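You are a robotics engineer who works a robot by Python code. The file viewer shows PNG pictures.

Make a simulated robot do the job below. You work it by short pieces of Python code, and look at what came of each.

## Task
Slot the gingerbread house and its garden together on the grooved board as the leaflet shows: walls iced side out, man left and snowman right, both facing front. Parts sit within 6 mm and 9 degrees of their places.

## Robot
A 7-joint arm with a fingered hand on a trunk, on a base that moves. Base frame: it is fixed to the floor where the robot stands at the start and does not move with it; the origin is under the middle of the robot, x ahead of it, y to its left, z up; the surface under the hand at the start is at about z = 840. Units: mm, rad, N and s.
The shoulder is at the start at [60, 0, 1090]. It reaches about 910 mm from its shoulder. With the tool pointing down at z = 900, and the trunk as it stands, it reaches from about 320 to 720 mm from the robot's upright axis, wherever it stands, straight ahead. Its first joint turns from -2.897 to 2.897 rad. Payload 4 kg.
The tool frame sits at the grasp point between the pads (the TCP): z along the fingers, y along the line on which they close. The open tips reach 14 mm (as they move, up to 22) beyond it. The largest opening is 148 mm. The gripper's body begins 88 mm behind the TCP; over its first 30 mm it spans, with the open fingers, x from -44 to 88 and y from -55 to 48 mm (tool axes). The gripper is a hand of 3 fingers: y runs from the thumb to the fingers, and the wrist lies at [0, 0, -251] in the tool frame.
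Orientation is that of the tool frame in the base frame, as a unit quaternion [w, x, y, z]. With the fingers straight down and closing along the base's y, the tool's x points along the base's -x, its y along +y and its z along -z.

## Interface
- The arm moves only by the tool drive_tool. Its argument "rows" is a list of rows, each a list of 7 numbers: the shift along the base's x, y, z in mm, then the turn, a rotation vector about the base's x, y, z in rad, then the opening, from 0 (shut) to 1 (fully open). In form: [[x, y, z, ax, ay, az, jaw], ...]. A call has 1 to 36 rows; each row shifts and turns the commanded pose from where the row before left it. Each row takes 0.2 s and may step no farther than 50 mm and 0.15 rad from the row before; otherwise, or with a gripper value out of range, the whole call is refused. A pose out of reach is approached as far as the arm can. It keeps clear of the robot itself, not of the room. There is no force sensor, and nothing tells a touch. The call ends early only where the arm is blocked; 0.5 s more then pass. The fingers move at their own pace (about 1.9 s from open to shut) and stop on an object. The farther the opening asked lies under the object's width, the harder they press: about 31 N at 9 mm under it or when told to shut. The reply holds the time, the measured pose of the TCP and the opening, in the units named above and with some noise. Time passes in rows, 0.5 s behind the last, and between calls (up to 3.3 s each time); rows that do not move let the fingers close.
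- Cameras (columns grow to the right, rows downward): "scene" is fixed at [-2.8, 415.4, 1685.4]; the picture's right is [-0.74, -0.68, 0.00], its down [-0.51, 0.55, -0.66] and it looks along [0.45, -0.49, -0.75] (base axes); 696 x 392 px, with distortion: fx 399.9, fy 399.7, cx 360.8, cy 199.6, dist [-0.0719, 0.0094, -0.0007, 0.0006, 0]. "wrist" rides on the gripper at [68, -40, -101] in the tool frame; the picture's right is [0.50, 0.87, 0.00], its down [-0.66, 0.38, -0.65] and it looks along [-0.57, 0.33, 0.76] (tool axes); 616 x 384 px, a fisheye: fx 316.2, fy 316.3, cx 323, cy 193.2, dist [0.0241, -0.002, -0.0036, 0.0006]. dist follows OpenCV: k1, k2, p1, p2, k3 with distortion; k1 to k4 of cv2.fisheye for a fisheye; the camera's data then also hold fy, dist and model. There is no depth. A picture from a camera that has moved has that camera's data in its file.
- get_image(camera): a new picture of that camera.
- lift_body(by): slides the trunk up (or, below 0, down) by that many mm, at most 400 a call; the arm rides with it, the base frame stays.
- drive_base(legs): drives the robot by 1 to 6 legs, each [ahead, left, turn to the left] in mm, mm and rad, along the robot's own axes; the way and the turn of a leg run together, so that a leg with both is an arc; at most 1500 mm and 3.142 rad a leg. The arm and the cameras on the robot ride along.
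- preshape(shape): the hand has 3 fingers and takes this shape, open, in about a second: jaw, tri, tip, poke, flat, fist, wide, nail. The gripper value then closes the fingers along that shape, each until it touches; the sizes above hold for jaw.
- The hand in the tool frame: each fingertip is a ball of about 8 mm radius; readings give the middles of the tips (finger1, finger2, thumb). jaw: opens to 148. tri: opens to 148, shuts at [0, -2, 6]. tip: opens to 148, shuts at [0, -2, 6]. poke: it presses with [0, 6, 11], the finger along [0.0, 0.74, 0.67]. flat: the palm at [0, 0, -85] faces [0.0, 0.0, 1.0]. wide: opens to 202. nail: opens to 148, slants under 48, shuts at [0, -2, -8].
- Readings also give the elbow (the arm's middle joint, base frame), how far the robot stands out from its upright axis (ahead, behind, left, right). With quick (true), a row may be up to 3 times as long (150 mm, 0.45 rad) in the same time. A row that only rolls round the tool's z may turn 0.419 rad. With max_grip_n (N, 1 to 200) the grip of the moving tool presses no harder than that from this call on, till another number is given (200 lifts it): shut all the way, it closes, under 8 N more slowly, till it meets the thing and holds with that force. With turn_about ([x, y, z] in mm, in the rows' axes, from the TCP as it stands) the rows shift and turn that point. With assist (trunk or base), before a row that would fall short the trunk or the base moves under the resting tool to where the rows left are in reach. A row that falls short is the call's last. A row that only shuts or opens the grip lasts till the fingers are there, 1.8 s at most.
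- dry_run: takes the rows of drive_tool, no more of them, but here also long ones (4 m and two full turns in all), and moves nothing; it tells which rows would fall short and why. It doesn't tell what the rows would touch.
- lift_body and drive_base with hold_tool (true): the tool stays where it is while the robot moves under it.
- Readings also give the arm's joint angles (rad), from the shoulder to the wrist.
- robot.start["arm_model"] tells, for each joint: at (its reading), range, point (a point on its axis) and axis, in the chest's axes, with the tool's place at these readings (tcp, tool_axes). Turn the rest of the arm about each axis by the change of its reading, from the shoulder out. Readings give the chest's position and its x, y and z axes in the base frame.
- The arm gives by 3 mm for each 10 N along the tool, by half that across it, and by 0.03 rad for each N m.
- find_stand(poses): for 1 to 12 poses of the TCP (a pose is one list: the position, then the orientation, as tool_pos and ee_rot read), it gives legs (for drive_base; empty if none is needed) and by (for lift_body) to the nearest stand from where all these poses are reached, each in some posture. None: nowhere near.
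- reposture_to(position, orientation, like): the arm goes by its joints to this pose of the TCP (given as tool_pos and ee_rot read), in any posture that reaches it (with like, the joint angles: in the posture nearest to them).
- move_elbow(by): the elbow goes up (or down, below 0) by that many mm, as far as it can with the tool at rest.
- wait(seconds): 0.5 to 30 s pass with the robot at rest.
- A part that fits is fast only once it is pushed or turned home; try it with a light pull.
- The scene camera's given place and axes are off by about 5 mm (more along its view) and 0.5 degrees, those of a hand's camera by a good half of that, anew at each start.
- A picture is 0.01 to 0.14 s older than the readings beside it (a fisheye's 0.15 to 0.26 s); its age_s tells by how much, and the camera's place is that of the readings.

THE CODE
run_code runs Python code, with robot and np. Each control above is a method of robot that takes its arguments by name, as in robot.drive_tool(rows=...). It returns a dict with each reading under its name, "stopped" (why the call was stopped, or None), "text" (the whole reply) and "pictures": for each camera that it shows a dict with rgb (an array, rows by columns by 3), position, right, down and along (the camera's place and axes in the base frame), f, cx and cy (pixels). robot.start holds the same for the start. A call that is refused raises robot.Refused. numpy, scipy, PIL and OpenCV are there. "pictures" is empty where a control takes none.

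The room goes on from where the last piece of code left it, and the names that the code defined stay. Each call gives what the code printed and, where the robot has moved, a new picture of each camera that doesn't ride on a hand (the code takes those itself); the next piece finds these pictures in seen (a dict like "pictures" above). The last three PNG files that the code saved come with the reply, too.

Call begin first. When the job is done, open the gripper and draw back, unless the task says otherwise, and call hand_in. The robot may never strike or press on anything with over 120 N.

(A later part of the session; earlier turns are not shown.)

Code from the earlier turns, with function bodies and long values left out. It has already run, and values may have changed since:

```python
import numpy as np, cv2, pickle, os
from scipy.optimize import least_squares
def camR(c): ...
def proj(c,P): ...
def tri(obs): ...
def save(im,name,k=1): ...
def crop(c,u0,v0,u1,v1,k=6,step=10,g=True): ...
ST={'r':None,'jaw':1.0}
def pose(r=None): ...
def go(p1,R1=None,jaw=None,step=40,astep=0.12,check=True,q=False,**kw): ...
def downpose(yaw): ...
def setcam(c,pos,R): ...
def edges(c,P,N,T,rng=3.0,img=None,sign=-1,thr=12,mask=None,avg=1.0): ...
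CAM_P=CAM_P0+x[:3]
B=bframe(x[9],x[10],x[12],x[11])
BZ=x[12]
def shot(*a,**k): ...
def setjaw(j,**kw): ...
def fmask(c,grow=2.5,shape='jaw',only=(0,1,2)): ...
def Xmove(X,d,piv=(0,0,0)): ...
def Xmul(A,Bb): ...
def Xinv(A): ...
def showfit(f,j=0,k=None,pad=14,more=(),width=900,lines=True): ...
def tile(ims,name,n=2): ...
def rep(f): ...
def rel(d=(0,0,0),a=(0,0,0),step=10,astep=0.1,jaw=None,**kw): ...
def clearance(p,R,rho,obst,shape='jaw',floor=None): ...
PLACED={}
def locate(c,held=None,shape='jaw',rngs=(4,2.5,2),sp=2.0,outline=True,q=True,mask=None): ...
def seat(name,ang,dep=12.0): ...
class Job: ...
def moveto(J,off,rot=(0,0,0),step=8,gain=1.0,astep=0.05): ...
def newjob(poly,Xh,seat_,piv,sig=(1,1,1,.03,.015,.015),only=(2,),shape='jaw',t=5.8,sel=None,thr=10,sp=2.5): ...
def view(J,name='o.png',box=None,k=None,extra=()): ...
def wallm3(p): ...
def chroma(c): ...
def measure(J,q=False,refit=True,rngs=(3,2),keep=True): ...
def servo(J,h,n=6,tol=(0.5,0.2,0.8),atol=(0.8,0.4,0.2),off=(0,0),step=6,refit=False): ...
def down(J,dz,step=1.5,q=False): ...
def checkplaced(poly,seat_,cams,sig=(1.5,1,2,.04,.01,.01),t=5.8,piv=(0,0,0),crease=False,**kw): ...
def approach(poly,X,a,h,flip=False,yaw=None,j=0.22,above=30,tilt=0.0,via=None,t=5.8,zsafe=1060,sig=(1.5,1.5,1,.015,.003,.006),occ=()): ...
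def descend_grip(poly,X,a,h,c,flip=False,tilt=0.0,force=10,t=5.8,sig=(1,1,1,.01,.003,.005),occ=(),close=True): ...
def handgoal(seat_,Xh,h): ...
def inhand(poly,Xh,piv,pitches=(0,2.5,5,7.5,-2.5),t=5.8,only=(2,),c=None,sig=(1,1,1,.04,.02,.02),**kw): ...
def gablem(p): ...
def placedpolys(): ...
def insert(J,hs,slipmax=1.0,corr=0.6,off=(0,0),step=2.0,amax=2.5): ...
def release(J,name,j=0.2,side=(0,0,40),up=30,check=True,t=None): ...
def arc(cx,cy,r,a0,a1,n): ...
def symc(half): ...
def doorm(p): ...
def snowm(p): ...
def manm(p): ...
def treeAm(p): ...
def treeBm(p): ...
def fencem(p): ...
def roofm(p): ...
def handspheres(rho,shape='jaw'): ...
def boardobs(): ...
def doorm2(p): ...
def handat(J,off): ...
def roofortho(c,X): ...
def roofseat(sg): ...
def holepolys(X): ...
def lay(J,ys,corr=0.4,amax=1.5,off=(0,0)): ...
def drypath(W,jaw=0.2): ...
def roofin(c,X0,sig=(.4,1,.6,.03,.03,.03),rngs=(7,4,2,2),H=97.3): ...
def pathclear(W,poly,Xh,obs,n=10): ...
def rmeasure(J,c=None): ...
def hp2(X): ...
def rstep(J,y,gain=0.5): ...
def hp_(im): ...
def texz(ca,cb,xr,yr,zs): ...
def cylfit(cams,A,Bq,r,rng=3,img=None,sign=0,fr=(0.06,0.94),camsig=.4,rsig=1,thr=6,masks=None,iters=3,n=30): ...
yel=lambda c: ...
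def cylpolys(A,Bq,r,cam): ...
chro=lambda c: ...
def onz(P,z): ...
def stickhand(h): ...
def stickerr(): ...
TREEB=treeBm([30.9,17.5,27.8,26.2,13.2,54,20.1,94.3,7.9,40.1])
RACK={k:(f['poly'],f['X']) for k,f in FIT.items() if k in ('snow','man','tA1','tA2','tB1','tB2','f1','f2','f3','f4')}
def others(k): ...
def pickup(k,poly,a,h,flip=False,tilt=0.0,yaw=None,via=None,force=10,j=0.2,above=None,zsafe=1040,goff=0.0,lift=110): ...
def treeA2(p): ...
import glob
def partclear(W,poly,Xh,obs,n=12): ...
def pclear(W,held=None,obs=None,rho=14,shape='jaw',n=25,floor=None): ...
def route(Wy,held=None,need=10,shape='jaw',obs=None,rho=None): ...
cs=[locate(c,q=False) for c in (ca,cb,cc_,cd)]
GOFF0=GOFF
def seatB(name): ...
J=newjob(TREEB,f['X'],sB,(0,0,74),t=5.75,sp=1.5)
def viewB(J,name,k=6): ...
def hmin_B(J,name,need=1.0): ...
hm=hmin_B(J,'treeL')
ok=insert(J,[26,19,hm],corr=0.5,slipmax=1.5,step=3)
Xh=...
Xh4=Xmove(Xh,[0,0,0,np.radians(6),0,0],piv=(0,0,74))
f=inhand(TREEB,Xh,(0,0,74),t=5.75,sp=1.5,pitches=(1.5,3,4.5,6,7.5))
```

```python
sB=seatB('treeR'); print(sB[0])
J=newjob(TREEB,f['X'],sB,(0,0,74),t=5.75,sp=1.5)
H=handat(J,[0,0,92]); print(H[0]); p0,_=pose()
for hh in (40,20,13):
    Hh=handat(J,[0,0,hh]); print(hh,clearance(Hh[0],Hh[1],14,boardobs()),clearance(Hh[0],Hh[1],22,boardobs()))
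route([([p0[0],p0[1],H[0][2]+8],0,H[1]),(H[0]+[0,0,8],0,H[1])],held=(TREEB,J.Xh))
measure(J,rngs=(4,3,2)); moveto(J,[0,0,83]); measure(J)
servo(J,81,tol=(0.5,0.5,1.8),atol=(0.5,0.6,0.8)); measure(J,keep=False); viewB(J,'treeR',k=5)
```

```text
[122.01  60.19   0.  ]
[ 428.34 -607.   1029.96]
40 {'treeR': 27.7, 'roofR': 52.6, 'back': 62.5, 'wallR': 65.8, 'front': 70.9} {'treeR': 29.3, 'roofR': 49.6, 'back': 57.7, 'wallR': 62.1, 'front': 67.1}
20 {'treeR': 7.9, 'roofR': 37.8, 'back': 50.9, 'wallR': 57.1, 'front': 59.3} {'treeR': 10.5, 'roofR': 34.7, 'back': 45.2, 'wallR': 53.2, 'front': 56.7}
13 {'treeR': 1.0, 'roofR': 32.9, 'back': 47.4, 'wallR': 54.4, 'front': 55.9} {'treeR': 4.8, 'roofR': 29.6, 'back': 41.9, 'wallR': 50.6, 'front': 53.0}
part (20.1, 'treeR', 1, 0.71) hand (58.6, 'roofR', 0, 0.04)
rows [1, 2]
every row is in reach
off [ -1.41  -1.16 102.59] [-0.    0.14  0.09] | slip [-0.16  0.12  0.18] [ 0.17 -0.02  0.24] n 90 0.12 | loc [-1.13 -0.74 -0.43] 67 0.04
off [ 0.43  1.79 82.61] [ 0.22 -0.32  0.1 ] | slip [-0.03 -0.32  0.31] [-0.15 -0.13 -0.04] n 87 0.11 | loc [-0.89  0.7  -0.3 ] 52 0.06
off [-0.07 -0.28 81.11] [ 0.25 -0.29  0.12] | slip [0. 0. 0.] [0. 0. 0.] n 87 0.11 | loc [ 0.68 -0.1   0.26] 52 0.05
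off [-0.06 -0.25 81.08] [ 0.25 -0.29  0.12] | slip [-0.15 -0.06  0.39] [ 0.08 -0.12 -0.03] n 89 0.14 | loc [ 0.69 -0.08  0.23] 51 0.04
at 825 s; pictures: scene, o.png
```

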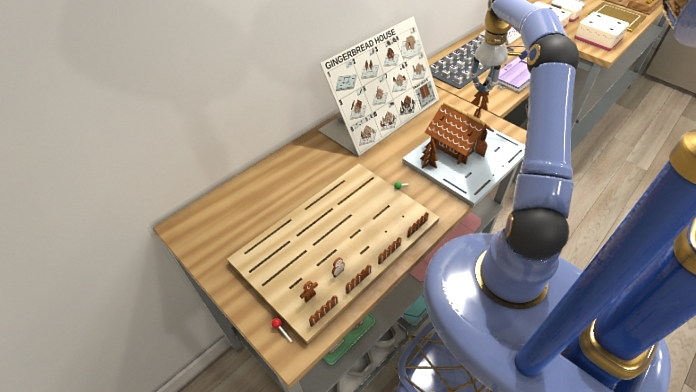

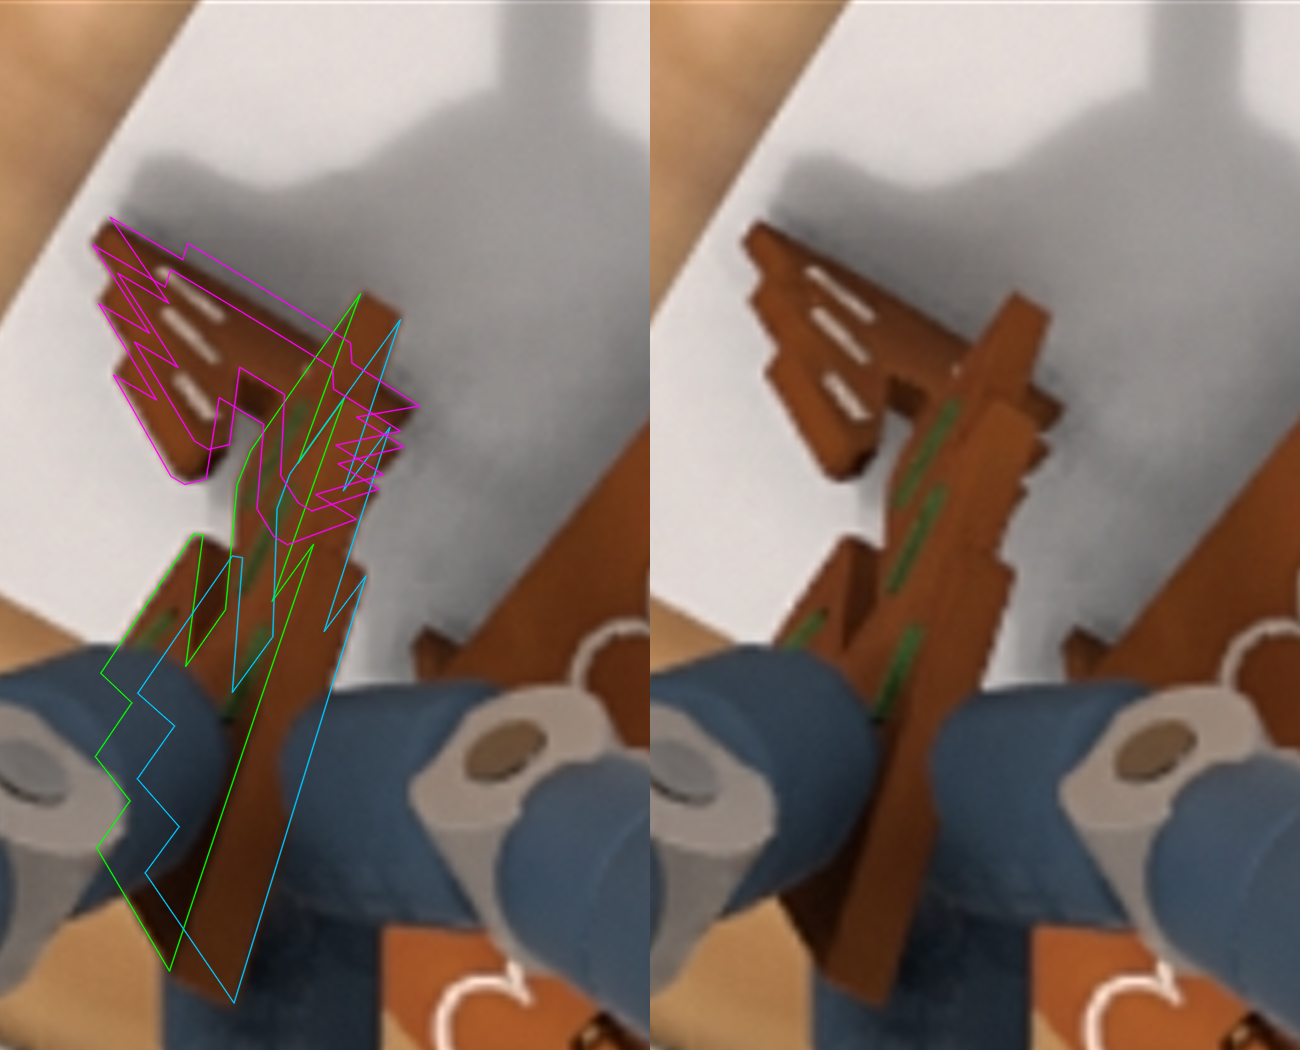

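```python
hm=hmin_B(J,'treeR',0.7); print(hm)
ok=insert(J,[72,60,48,41,35,26,19,hm],corr=0.5,slipmax=1.5,step=3); print(ok); viewB(J,'treeR',k=4)
if ok:
    setjaw(0.18); c1=shot(); rel([0,0,30],step=6); c2=shot(); rel([-30,-25,20],step=12); c3=shot()
    f=checkplaced(TREEB,J.seat,[c1,c2,c3],t=5.75)
    tile([showfit(f,0,width=600),showfit(f,1,width=600),showfit(f,2,width=600)],'o2.png',3)
```

```text
13.5
off [ 0.17 -0.67 71.09] [ 0.22 -0.31  0.09] | slip [-0.12 -0.05  0.31] [ 0.08 -0.12  0.  ] n 82 0.12 | loc [-0.72 -0.22 -0.41] 50 0.06
off [-0.03 -0.07 59.35] [ 0.26 -0.27  0.11] | slip [-0.37 -0.11  0.35] [0.02 0.06 0.13] n 77 0.16 | loc [ 0.33 -0.44  0.01] 44 0.08
off [ 0.18  0.4  48.46] [ 0.2  -0.29  0.13] | slip [-0.5  -0.11  0.17] [-0.06  0.25  0.21] n 68 0.16 | loc [-0.29  0.79  0.29] 36 0.08
off [ 0.74 -0.09 41.4 ] [ 0.25 -0.3   0.14] | slip [-0.49 -0.04 -0.09] [-0.09  0.37  0.25] n 70 0.19 | loc [0.37 0.52 0.19] 27 0.09
off [-0.41 -0.73 34.8 ] [ 0.21 -0.31  0.08] | slip [-0.55 -0.05 -0.06] [-0.13  0.43  0.3 ] n 60 0.21 | loc [-0.67  0.54  0.3 ] 25 0.06
off [-0.37 -0.09 25.94] [ 0.23 -0.27  0.08] | slip [-0.53  0.12 -0.06] [-0.02  0.43  0.7 ] n 55 0.15 | loc [ 0.   -0.01 -0.28] 20 0.07
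off [-0.65  0.36 19.16] [ 0.26 -0.31  0.06] | slip [-0.53  0.   -0.05] [-0.22  0.52  0.44] n 59 0.15 | loc [-0.06  1.24 -0.12] 16 0.11
off [-0.53  0.4  14.66] [ 0.27 -0.33  0.06] | slip [-0.19  0.04 -0.16] [-0.02  0.18  0.04] n 62 0.20 | loc [-1.27  0.11  0.  ] 12 0.06
True
stands at [ 0.33 -0.07 -0.32] [ 0.05  0.2  -0.06] n [27, 24, 41] med 0.13 board shift [ 0.49 -0.41 -0.18]
at 843 s; pictures: scene, o.png, o2.png
```

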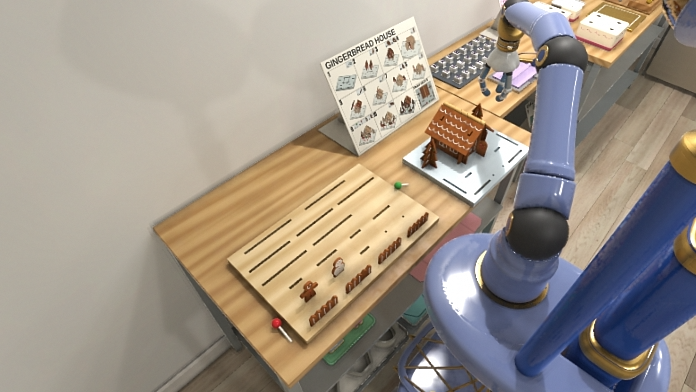

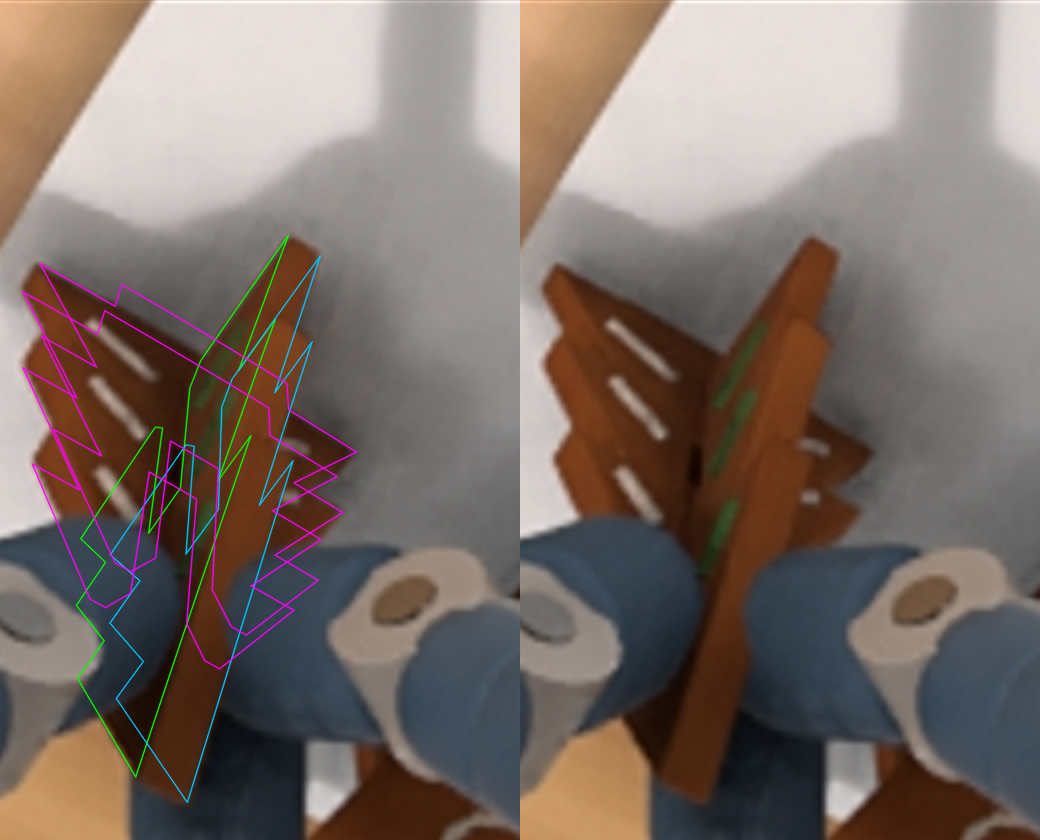

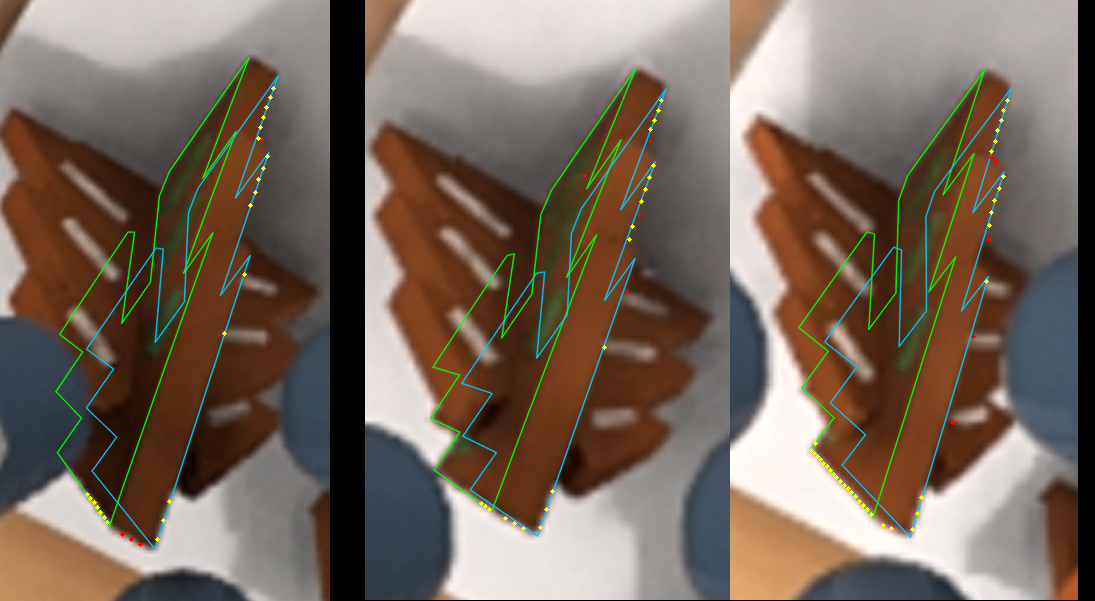

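```python
PLACED['treeBR']=(TREEB,Xmul(Xinv(B),f['X']))
route([([330,-620,1020],0.0)]); setjaw(0.8)
HC=[]
route([([260,-520,960],-0.5),([250,-487,900],-0.5)],need=8); HC.append(shot())
route([([235,-470,905],-1.6)],need=8); HC.append(shot())
route([([250,-487,960],-1.6),([300,-330,1020],-1.0),([420,-240,990],-0.5)],need=8); GC=[shot()]
route([([440,-230,930],-0.5)],need=8); GC.append(shot())
route([([440,-215,930],-1.9)],need=8); GC.append(shot())
tile([cv2.resize(x['rgb'],None,fx=1.0,fy=1.0,interpolation=cv2.INTER_CUBIC) for x in HC+GC],'o.png',3)
```

```text
part (1000000000.0,) hand (36.1, 'treeBR', 0, 0.04)
rows [1]
every row is in reach
part (1000000000.0,) hand (3.1, 'roofR', 0, 0.88)
Traceback (most recent call last):
  File "code122", line 4, in <module>
    route([([260,-520,960],-0.5),([250,-487,900],-0.5)],need=8); HC.append(shot())
    ~~~~~^^^^^^^^^^^^^^^^^^^^^^^^^^^^^^^^^^^^^^^^^^^^^^^^^^^^^^
  File "code111", line 22, in route
    if pclear(W,held,obs,rho=rho,shape=shape)<need: raise RuntimeError('too close')
                                                    ^^^^^^^^^^^^^^^^^^^^^^^^^^^^^^^
RuntimeError: too close
at 846 s; pictures: scene
```

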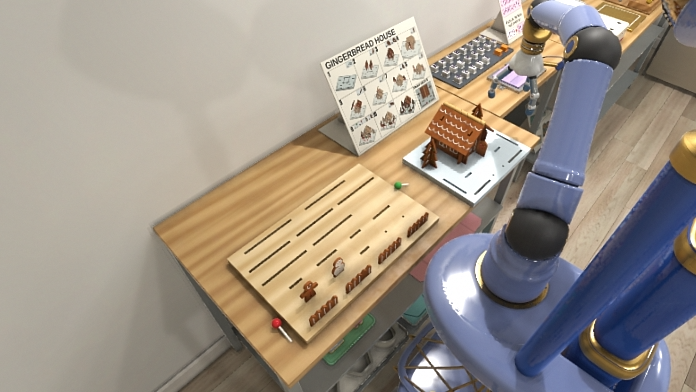

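```python
setjaw(0.5)
route([([250,-560,1000],-0.5),([250,-487,905],-0.5)],need=8); HC.append(shot())
route([([250,-460,905],-1.6)],need=8); HC.append(shot())
route([([240,-450,1000],-1.6),([300,-330,1030],-1.0),([430,-240,1000],-0.5)],need=8); GC=[shot()]
route([([440,-230,930],-0.5)],need=8); GC.append(shot())
route([([440,-215,930],-1.9)],need=8); GC.append(shot())
tile([x['rgb'] for x in HC+GC],'o.png',3)
```

```text
part (1000000000.0,) hand (21.1, 'roofR', 1, 0.75)
rows [1, 2]
every row is in reach
part (1000000000.0,) hand (25.3, 'roofR', 0, 0.21)
rows [2]
every row is in reach
part (1000000000.0,) hand (54.1, 'door', 0, 0.04)
rows [1, 3, 4]
every row is in reach
part (1000000000.0,) hand (71.2, 'treeL', 0, 1.0)
rows [1]
every row is in reach
part (1000000000.0,) hand (73.9, 'treeL', 0, 0.04)
rows [3]
every row is in reach
at 862 s; pictures: scene, o.png
```

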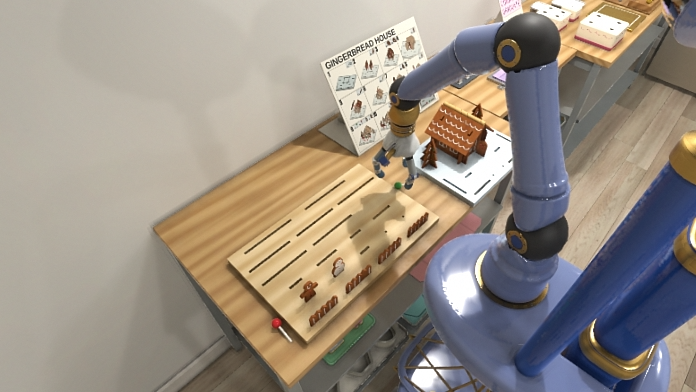

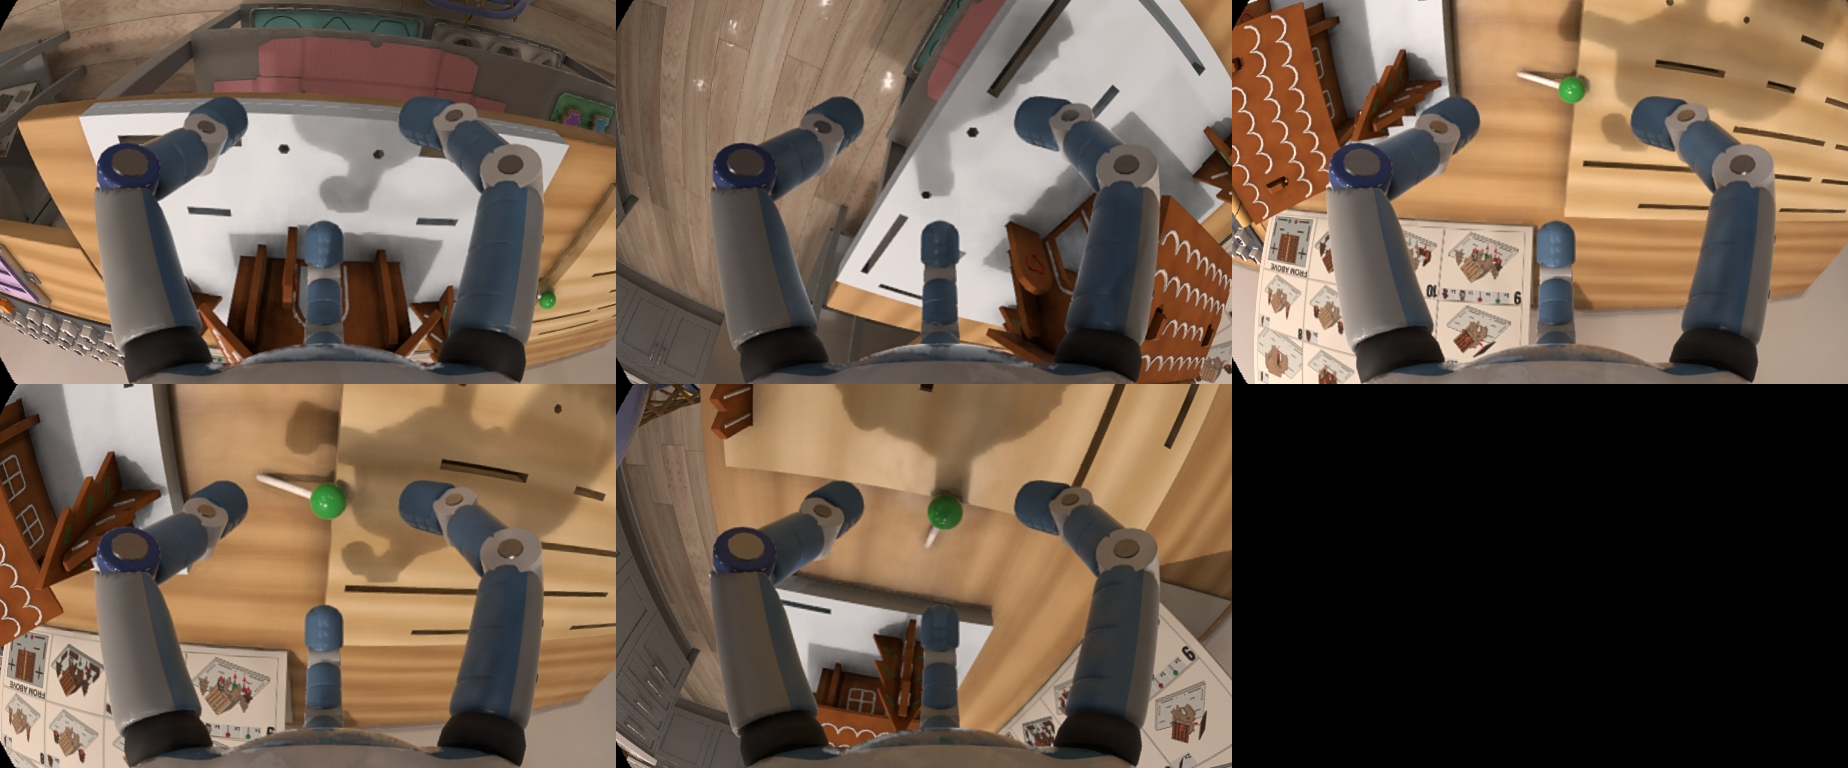

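```python
tile([crop(HC[0],270,135,300,165,k=16,g=False),crop(HC[0],363,140,393,170,k=16,g=False),crop(HC[1],342,117,372,147,k=16,g=False),crop(GC[1],245,70,365,150,k=6,g=False),crop(GC[2],285,100,365,180,k=6,g=False)],'o.png',3)
```

```text
at 862 s; pictures: none, as the robot has not moved
```

```python
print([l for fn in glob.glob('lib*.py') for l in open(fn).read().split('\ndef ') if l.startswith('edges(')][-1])
HL=[locate(c,q=False) for c in HC]
def holecent(c,uv0,z=None):
    # darkness-weighted centre, on the board's top plane
    o=B[0]+B[1]@[uv0[0],uv0[1],0]; g=np.arange(-7,7.01,0.1); U,V=np.meshgrid(g,g)
    P=o+np.c_[U.ravel(),V.ravel(),0*U.ravel()]@B[1].T; px=proj(c,P).astype(np.float32)
    im=cv2.remap(c['rgb'][...,1].astype(np.float32),px[:,0].reshape(U.shape)-PXO,px[:,1].reshape(U.shape)-PXO,cv2.INTER_CUBIC)
    r=np.hypot(U,V); bg=np.median(im[(r>5.5)&(r<7)]); fg=np.median(im[r<2]); m=(im<(bg+fg)/2)&(r<5.5)
    return uv0[0]+U[m].mean(),uv0[1]+V[m].mean(),m.sum()*.01,im,m
import re
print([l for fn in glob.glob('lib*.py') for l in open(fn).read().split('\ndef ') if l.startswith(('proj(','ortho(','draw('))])
```

```text
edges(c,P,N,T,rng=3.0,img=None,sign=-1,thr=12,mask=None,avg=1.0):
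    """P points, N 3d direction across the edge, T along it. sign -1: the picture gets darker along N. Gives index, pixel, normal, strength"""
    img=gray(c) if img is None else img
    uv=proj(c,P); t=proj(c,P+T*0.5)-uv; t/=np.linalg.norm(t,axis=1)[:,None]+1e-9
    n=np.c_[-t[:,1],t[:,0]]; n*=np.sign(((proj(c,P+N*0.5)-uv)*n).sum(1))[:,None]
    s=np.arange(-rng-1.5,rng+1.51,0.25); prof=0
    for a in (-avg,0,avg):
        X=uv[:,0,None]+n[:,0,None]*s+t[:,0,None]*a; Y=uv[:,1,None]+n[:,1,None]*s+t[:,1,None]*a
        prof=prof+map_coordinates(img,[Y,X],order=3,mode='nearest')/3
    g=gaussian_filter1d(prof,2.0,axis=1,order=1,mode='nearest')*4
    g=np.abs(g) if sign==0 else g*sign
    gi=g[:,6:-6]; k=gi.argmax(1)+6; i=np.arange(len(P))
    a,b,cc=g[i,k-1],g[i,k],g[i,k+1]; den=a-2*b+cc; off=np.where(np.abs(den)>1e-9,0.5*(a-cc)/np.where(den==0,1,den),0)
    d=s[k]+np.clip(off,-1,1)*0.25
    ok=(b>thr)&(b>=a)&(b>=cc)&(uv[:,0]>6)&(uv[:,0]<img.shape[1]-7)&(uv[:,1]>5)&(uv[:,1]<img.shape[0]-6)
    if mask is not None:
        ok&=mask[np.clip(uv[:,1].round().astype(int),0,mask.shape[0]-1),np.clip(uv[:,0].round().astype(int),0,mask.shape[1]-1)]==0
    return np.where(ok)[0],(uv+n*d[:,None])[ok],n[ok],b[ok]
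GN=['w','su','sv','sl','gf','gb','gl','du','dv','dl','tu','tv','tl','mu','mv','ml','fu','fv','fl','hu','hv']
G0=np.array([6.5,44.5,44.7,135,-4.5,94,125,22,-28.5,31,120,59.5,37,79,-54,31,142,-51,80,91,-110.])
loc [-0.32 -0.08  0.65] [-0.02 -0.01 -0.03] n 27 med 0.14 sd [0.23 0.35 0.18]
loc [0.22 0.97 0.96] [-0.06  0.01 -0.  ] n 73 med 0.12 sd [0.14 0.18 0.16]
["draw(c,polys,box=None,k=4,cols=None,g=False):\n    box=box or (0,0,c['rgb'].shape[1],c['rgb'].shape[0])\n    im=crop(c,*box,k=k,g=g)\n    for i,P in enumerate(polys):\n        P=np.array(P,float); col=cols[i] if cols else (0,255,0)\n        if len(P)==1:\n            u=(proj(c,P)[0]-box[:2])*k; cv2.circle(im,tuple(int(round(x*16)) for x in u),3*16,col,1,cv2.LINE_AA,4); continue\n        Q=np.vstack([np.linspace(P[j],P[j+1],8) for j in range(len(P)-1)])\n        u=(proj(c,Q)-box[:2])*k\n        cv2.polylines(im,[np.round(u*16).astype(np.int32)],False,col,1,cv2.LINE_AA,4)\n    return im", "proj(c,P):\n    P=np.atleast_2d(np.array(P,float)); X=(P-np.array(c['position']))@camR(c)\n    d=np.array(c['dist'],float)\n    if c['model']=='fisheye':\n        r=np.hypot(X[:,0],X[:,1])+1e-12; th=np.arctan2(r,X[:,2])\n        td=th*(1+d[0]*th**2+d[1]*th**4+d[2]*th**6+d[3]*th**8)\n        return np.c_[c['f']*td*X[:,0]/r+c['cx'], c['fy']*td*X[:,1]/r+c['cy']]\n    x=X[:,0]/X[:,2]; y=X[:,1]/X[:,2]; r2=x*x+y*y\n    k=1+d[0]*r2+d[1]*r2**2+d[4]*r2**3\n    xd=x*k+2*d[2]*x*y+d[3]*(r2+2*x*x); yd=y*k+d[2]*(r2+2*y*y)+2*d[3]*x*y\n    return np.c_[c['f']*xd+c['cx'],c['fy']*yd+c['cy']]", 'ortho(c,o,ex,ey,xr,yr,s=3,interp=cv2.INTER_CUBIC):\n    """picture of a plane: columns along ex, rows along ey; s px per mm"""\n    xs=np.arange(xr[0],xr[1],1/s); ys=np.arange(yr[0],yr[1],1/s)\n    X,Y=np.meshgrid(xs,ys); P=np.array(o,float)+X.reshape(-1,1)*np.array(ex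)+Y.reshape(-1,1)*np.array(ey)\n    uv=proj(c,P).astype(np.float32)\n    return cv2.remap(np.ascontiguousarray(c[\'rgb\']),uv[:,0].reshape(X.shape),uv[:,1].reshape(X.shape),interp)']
at 862 s; pictures: none, as the robot has not moved
```

```python
PXO=0
HR={}; ims=[]
for nm,u in (('red',-26.6),('green',26.6)):
    out=[]
    for c in HL+cs[:3]:
        o=B[0]+B[1]@[u,-107,0]; px=proj(c,o)[0]
        if not(10<px[0]<606 and 8<px[1]<376): continue
        uv=(u,-107.)
        for i in range(3): a=holecent(c,uv); uv=a[:2]
        out.append(a[:3]); 
        if len(out)<=2: ims.append(cv2.resize(np.dstack([np.clip(a[3],0,255)]*3).astype(np.uint8),None,fx=2.5,fy=2.5))
    print(nm,np.round(out,2).tolist()); HR[nm]=np.array(out)
def lgeom(C,d,L,rb,rs,cam,nb=36,ns=14,s0=None,s1=None):
    """outline points of ball and stick as seen from cam: P,N,T,kind"""
    cp=np.array(cam['position']); v=C-cp; D=np.linalg.norm(v); v/=D
    e1=d-v*(d@v); e1/=np.linalg.norm(e1); e2=np.cross(v,e1); a=np.linspace(0,2*np.pi,nb,endpoint=False)[:,None]
    N=np.cos(a)*e1+np.sin(a)*e2; T=-np.sin(a)*e1+np.cos(a)*e2; k=rb/D
    Pb=C-v*rb*k+N*rb*np.sqrt(1-k*k)
    s=np.linspace(s0 or rb+4,s1 or L-3,ns)[:,None]; Q=C+d*s; n_=np.cross(d,Q-cp); n_/=np.linalg.norm(n_,axis=1)[:,None]
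    Ps=np.vstack([Q+n_*rs,Q-n_*rs]); Ns=np.vstack([n_,-n_]); Ts=np.tile(d,(2*ns,1))
    E=C+d*L; w=(E-cp)/np.linalg.norm(E-cp); n0=np.cross(d,w); n0/=np.linalg.norm(n0); m=np.cross(d,n0); m*=np.sign((m-w*(m@w))@(d-w*(d@w)))
    b=np.array([-.5,0,.5])[:,None]; rt=rs*LTIP; Pe=E+rt*(np.cos(b)*m+np.sin(b)*n0); Ne=np.tile(d,(3,1)); Te=np.tile(n0,(3,1))
    return np.vstack([Pb,Ps,Pe]),np.vstack([N,Ns,Ne]),np.vstack([T,Ts,Te]),np.r_[np.zeros(nb),np.ones(2*ns),2*np.ones(3)].astype(int)
LTIP=1.0
def colimg(c,col):
    r=c['rgb'].astype(float)
    if col=='green': return r[...,1]-r[...,0]*1.0
    return r[...,0]-r[...,1]*1.6
def lfit(cams,C,d,L,rb,rs,col,sig=(3,3,3,.15,.15,3,1,.5),camsig=0.4,rngs=(5,3,2),masks=None,simg=None,ssign=-1,thr=6,use=(0,1,2),zmin=None):
    C=np.array(C,float); d=np.array(d,float); d/=np.linalg.norm(d); e1=np.cross(d,[.13,.21,.97]); e1/=np.linalg.norm(e1); e2=np.cross(d,e1)
    sg=np.r_[sig,np.full(3*len(cams),max(camsig,1e-6))]; x=np.zeros(len(sg))
    def un(x):
        y=x*sg; dd=d+y[3]*e1+y[4]*e2
        return (C+y[:3],dd/np.linalg.norm(dd),L+y[5],rb+y[6],rs+y[7]),[setcam(c,np.array(c['position'])+y[8+3*j:11+3*j],camR(c)) for j,c in enumerate(cams)]
    for rg in rngs:
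        g,cs_=un(x); O=[]
        for j,c in enumerate(cs_):
            P,N,T,K=lgeom(*g,c); cp=np.array(c['position']); v=P-cp; dist=np.linalg.norm(v,axis=1); v/=dist[:,None]
            tb=((g[0]-cp)*v).sum(1); miss=np.linalg.norm(cp+v*tb[:,None]-g[0],axis=1)
            ok=(K==0)|(miss>g[3]+1.2); ok[[0,1,-4-28+0-0]]&=True
            ok[:36]&=np.cos(np.linspace(0,2*np.pi,36,endpoint=False))<0.9
            ok&=np.isin(K,use)
            if zmin is not None: ok&=P[:,2]>zmin
            m=masks[j] if masks else None; oo=[]
            for kk,img,sn in (((0,),colimg(c,col),-1),((1,2),simg(c) if simg else c['rgb'][...,2].astype(float),ssign)):
                idx=np.where(ok&np.isin(K,kk))[0]
                if len(idx): i,uv,nn,b=edges(c,P[idx],N[idx],T[idx],rg,img=img,sign=sn,thr=thr,mask=m,avg=.6); oo.append((idx[i],uv,nn))
            O.append(tuple(np.concatenate([o[k] for o in oo]) for k in range(3)))
        def rr(x):
            g,cs_=un(x); return [((proj(c,lgeom(*g,c)[0][o[0]])-o[1])*o[2]).sum(1) if len(o[0]) else np.zeros(0) for c,o in zip(cs_,O)]
        def res(x):
            r=np.concatenate(rr(x))/.3; return np.r_[np.sign(r)*np.sqrt(np.log1p(r*r)),x]
        s=least_squares(res,x,max_nfev=40); x=s.x
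    g,cs_=un(x); sd=np.sqrt(np.diag(np.linalg.inv(s.jac.T@s.jac)))*sg; r=rr(x)
    return dict(C=g[0],d=g[1],L=g[2],rb=g[3],rs=g[4],g=g,cams=cs_,O=O,res=r,sd=sd[:8],n=[len(o[0]) for o in O],med=float(np.median(np.abs(np.concatenate(r)))))
def lrep(f): print('C',f['C'],'d',f['d'].round(3).tolist(),'L %.2f rb %.2f rs %.2f'%(f['L'],f['rb'],f['rs']),'tip',f['C']+f['d']*f['L'],'sd',f['sd'].round(3).tolist(),'n',f['n'],'%.2f'%f['med'])
def lshow(f,j=0,width=600,pad=10,more=()):
    c=f['cams'][j]; P,N,T,K=lgeom(*f['g'],c); uv=proj(c,np.vstack([P]+[np.array(m) for m in more]))
    box=(int(max(0,uv[:,0].min()-pad)),int(max(0,uv[:,1].min()-pad)),int(min(616,uv[:,0].max()+pad)),int(min(384,uv[:,1].max()+pad))); k=width/max(box[2]-box[0],box[3]-box[1])
    im=cv2.resize(c['rgb'][box[1]:box[3],box[0]:box[2]],None,fx=k,fy=k,interpolation=cv2.INTER_CUBIC); to=lambda u:np.round(((u-box[:2]+.5)*k-.5)*16).astype(np.int32)
    for Q in [np.vstack([P[:36],P[:1]]),P[36:50],P[50:64],P[64:]]: cv2.polylines(im,[to(proj(c,Q))],False,(0,200,255),1,cv2.LINE_AA,4)
    for Q in more: cv2.polylines(im,[to(proj(c,Q))],False,(255,0,255),1,cv2.LINE_AA,4)
    for u,r in zip(f['O'][j][1],f['res'][j]): cv2.circle(im,tuple(int(x) for x in to(u)),32,(255,255,0) if abs(r)<0.6 else (255,0,0),-1,cv2.LINE_AA,4)
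    return im
Cg=tri([(GC[0],(340,89)),(GC[1],(328,116)),(GC[2],(329,128))]); Tg=tri([(GC[0],(286,74)),(GC[1],(258,93)),(GC[2],(310,162))]); print(Cg,Tg)
```

```text
red [[-26.81, -107.31, 27.99], [-26.91, -107.27, 29.14], [-26.81, -107.26, 27.9], [-26.85, -107.27, 27.59], [-26.78, -107.29, 27.67]]
green [[26.97, -107.32, 28.62], [26.7, -107.29, 30.74], [26.93, -107.3, 25.93], [26.92, -107.33, 24.46]]
(array([ 443.88, -226.11,  869.81]), [0.31, 0.8, 0.65]) (array([ 439.83, -270.97,  845.19]), [0.76, 0.66, 0.37])
at 862 s; pictures: none, as the robot has not moved
```

```python
HOLE={'red':np.array([-26.85,-107.29,0]),'green':np.array([26.88,-107.31,0])}
C0=Cg[0]; T0=Tg[0]
fg=lfit(GC,C0,T0-C0,np.linalg.norm(T0-C0),9.5,2.4,'green',masks=[fmask(c) for c in GC]); lrep(fg)
tile([lshow(fg,j) for j in range(3)]+[np.hstack(ims[:1]),np.hstack(ims[1:2]),np.hstack(ims[2:3])],'o.png',3)
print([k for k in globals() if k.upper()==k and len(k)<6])
```

```text
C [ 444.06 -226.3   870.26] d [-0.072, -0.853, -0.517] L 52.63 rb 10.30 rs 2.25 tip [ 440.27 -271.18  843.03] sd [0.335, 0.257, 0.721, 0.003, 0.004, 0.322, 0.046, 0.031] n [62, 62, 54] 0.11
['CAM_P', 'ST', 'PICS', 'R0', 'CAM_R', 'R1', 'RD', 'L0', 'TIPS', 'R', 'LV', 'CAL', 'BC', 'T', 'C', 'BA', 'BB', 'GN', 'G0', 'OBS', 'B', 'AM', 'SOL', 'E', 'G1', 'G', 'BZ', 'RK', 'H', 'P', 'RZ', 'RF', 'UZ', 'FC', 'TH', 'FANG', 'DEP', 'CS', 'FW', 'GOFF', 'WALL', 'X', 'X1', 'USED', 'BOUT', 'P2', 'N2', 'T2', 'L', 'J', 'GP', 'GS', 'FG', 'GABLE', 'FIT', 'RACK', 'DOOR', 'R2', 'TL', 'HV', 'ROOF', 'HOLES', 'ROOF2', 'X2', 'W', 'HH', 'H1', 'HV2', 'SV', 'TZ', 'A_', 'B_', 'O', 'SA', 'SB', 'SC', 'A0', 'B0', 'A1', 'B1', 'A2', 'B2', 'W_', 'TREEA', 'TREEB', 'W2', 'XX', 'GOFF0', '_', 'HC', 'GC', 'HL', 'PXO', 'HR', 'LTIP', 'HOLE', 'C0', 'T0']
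at 862 s; pictures: o.png
```

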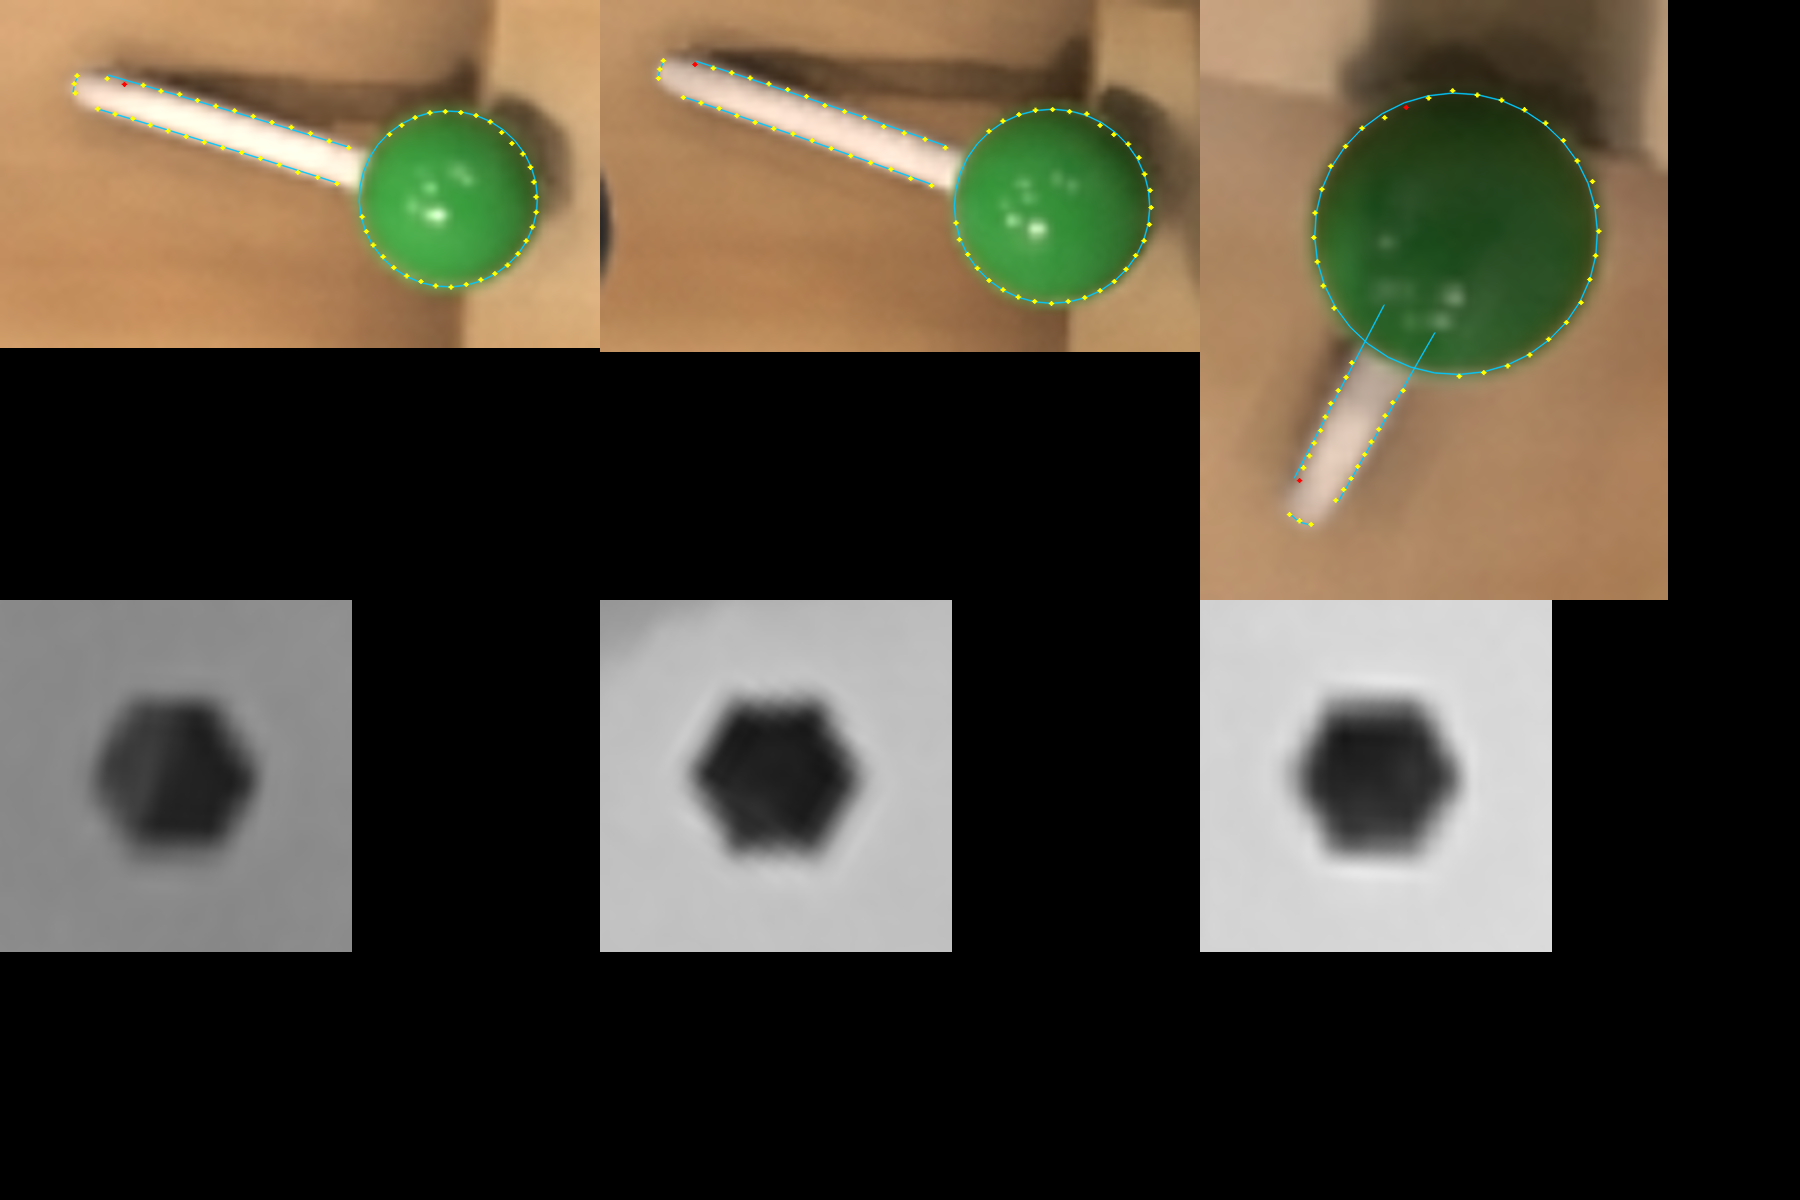

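```python
def lol_pose(Ch,dh,tipw,phi):
    """hand pose that stands the lollipop (ball Ch, stick direction dh in the tool frame) upright with its tip at tipw; the fingers point to azimuth phi"""
    z=np.array([0,0,1.]); e=z-dh*(z@dh); e/=np.linalg.norm(e); A=np.c_[dh,e,np.cross(dh,e)]
    D=np.array([0,0,-1.]); h=np.array([np.cos(phi),np.sin(phi),0]); R=np.c_[D,h,np.cross(D,h)]@A.T
    return np.array(tipw)-R@(Ch+dh*LL),R
LL=fg['L']; RB=fg['rb']; RS=fg['rs']
yawg=np.arctan2(-fg['d'][0],fg['d'][1])-2*np.pi; print(yawg); Rg=downpose(yawg); pg=fg['C']-Rg@[0,0,5.6]
print(ST['r']['stands out'],ST['r']['chest position'],ST['r']['trunk travel left (down, up)'])
for nm,el in (('green',31),('red',9)):
  dh=np.array([0,np.cos(np.radians(el)),np.sin(np.radians(el))]); Ch=np.array([0,0,5.6]); hw=B[0]+B[1]@HOLE[nm]
  for ph in (0,20,40,60,-80,-100):
    phi=np.radians(ph); p,R=lol_pose(Ch,dh,hw-[0,0,13],phi); y=phi-1.5*np.pi if ph>=0 else phi+np.pi/2
    W=[(pg+[0,0,60],Rg),(np.array([340,-280,1020.]),downpose((yawg*2+y)/3)),(np.array([290,-360,1020.]),downpose((yawg+2*y)/3)),(np.array([250,-470,1010.]),downpose(y)),(p+[0,0,70],R),(p,R)]
    print(nm,ph,clearance(p,R,24,{**boardobs(),**RACK},floor=BZ),'wrist',p-251*R[:,2]); drypath(W,0.2)
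```

```text
-3.2259823516833115
[506.0, 289.0, 296.0, 267.0] [-3.9, -140.9, 1089.3] [-525.0, 65.0]
green 0 {'floor': 21.1, 'door': 47.1, 'roofR': 64.0, 'wallR': 65.4, 'front': 79.4} wrist [  46.2  -509.68 1031.19]
rows [3, 4, 5, 6, 8, 9]
every row is in reach
green 20 {'floor': 21.1, 'door': 48.0, 'roofR': 66.0, 'wallR': 67.3, 'front': 80.3} wrist [  59.47 -584.9  1031.19]
rows [3, 4, 5, 6, 8, 9]
every row is in reach
green 40 {'floor': 21.1, 'door': 50.2, 'wallR': 66.8, 'roofR': 68.9, 'roofL': 81.6} wrist [  97.66 -651.06 1031.19]
rows [3, 4, 5, 6, 8, 9]
every row is in reach
green 60 {'floor': 21.1, 'door': 43.5, 'roofR': 56.4, 'wallR': 60.8, 'front': 76.4} wrist [ 156.18 -700.16 1031.19]
rows [3, 4, 5, 6, 8, 9]
every row is in reach
green -80 {'floor': 21.1, 'door': 36.0, 'wallL': 41.6, 'roofL': 44.6, 'front': 56.1} wrist [ 227.96 -293.07 1031.19]
rows [3, 5, 7, 9, 11, 12]
would fall short: row 11, 12 (row 11: joint 4 at its end (1 is at the shoulder); short by 11.0 mm and 0.227 rad; the last pose is in reach with the trunk moved by -200.0 mm; with assist the robot looks for a place from which the rows are in reach)
green -100 {'roofL': 20.8, 'floor': 21.1, 'door': 23.4, 'wallL': 25.4, 'front': 36.8} wrist [ 304.35 -293.07 1031.19]
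rows [3, 5, 7, 9, 11, 12]
every row is in reach
red 0 {'floor': 9.3, 'door': 61.4, 'roofL': 69.8, 'wallL': 74.4, 'front': 87.9} wrist [  14.78 -455.99  939.18]
rows [3, 4, 5, 6, 9, 10]
every row is in reach
red 20 {'floor': 9.3, 'door': 55.2, 'roofL': 69.8, 'wallL': 74.4, 'wallR': 84.0} wrist [  30.06 -542.67  939.18]
rows [3, 4, 5, 6, 9, 10]
every row is in reach
red 40 {'floor': 9.3, 'door': 50.4, 'roofL': 70.3, 'wallL': 70.9, 'wallR': 77.4} wrist [  74.07 -618.89  939.18]
rows [3, 4, 5, 6, 9, 10]
every row is in reach
red 60 {'floor': 9.3, 'door': 38.0, 'wallR': 56.9, 'roofR': 57.6, 'wallL': 64.4} wrist [ 141.5  -675.47  939.18]
rows [3, 4, 5, 6, 9, 10]
every row is in reach
red -80 {'floor': 9.3, 'roofL': 46.2, 'wallL': 50.5, 'f1': 52.8, 'front': 59.4} wrist [ 224.21 -206.39  939.18]
rows [3, 5, 7, 9, 12, 13]
would fall short: row 11, 12, 13 (row 11: joint 4 at its end (1 is at the shoulder); short by 9.0 mm and 0.262 rad; the last pose is in reach with the trunk moved by 50.0 mm; with assist the robot looks for a place from which the rows are in reach)
red -100 {'f1': 2.5, 'floor': 9.3, 'wallL': 29.4, 'roofL': 31.0, 'front': 37.9} wrist [ 312.23 -206.39  939.18]
rows [3, 5, 7, 9, 12, 13]
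every row is in reach
at 862 s; pictures: scene
```

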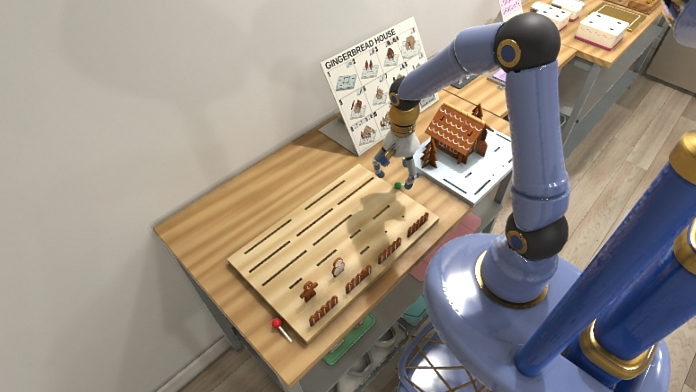

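```python
setjaw(0.25)
route([(pg+[0,0,55],yawg,Rg)],need=8); go(pg+[0,0,22],Rg,step=8,q=True)
def ballcheck(f0,col,sig=(1,1,.5,.02,.02,.01,.01,.01)):
    c=shot(); f=lfit([c],f0['C'],f0['d'],LL,RB,RS,col,sig=sig,camsig=0,masks=[fmask(c,grow=1)],rngs=(5,3,2))
    Ch=(f['C']-c['hp'])@c['hR']; dh=f['d']@c['hR']; print('ball in hand',Ch,'dir',dh.round(3).tolist(),'n',f['n'],'%.2f'%f['med'],'hand',c['hp'],'tips',c['tips'].round(1).tolist()); return c,f,Ch,dh
c,f,Ch,dh=ballcheck(fg,'green'); ims=[lshow(f,0,pad=30)]
rel(c['hR']@(Ch-[0,0,5.6+8]),step=4); c,f,Ch,dh=ballcheck(fg,'green'); ims.append(lshow(f,0,pad=30))
rel(c['hR']@(Ch-[0,0,5.8]),step=3); c,f,Ch,dh=ballcheck(fg,'green'); ims.append(lshow(f,0,pad=30))
tile(ims,'o.png',3); save(c['rgb'],'o2.png')
```

```text
part (1000000000.0,) hand (82.8, 'treeL', 0, 0.21)
rows [3]
every row is in reach
ball in hand [ 0.47 -2.22 28.86] dir [-0.022, 0.86, 0.509] n [38] 0.19 hand [ 444.01 -229.21  899.08] tips [[23.3, 13.3, 6.1], [-23.3, 13.2, 5.7], [0.2, -26.0, 6.2]]
ball in hand [ 0.45 -0.04 13.8 ] dir [-0.017, 0.86, 0.51] n [35] 0.20 hand [ 444.35 -224.87  883.98] tips [[23.3, 13.3, 6.1], [-23.3, 13.2, 5.7], [0.2, -26.0, 6.2]]
ball in hand [-0.07  0.13  5.68] dir [-0.019, 0.859, 0.512] n [38] 0.22 hand [ 444.69 -226.14  875.67] tips [[23.3, 13.3, 6.1], [-23.3, 13.2, 5.7], [0.2, -26.0, 6.2]]
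at 871 s; pictures: scene, o.png, o2.png
```

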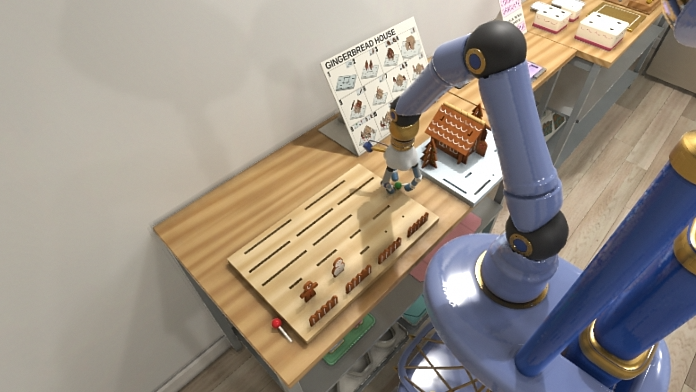

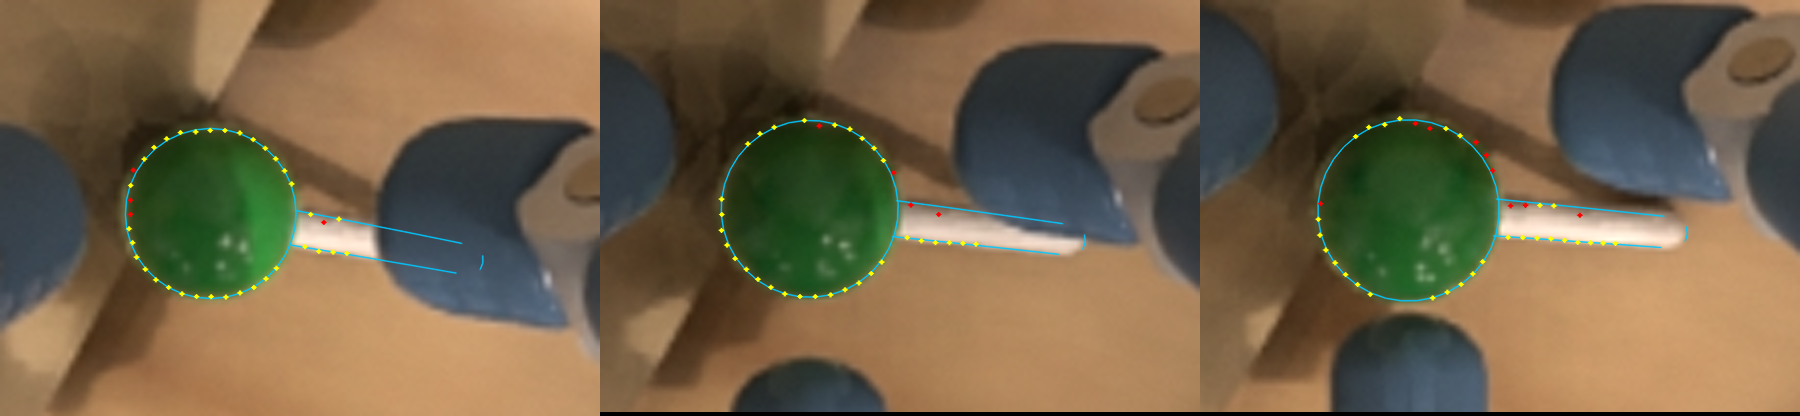

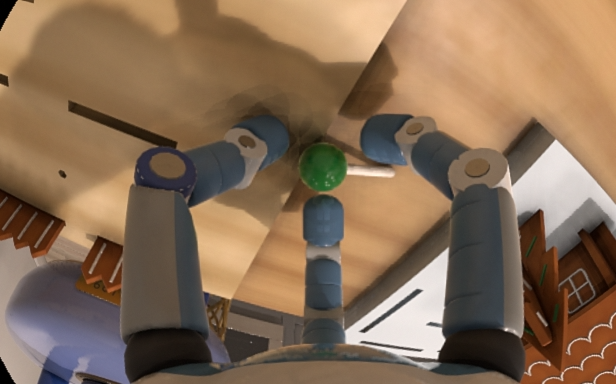

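```python
S=handspheres(17.5)[:75]
for el in (31,9):
  for az in (90,100,105,110,115):
    d=np.array([np.cos(np.radians(el))*np.cos(np.radians(az)),np.cos(np.radians(el))*np.sin(np.radians(az)),np.sin(np.radians(el))]); out=[]
    for s in (14,25,35,45,52):
        P=np.array([0,0,5.6])+d*s; v=P-CAM_P; D=np.linalg.norm(v); v/=D; t=np.clip((S[:,:3]-CAM_P)@v,0,D); m=np.linalg.norm(CAM_P+t[:,None]*v-S[:,:3],axis=1)-S[:,3]; out.append(round(float((m*D/np.maximum(t,1)).min()),1))
    P=np.array([0,0,5.6])+d*np.linspace(10,52,30)[:,None]
    print(el,az,out,'touch',round(float((np.linalg.norm(P[:,None]-S[None,:,:3],axis=2)-S[:,3]).min()-2.25),1))
```

```text
31 90 [1.9, -2.7, -6.8, -10.9, -12.0] touch 5.6
31 100 [3.8, 0.7, -2.2, -4.9, -6.8] touch 4.2
31 105 [4.7, 2.4, 0.2, -1.8, -3.4] touch 3.5
31 110 [5.2, 4.1, 2.6, 1.2, 0.1] touch 2.8
31 115 [4.3, 5.8, 5.0, 4.2, 3.7] touch 2.0
9 90 [3.4, 0.1, -1.9, -2.5, -2.9] touch 5.0
9 100 [5.6, 3.9, 3.0, 4.0, 4.6] touch 3.2
9 105 [4.6, 5.9, 5.6, 7.1, 8.2] touch 2.2
9 110 [3.4, 7.7, 8.2, 10.3, 11.9] touch 1.1
9 115 [2.2, 5.9, 10.8, 13.2, 15.2] touch -0.0
at 871 s; pictures: none, as the robot has not moved
```

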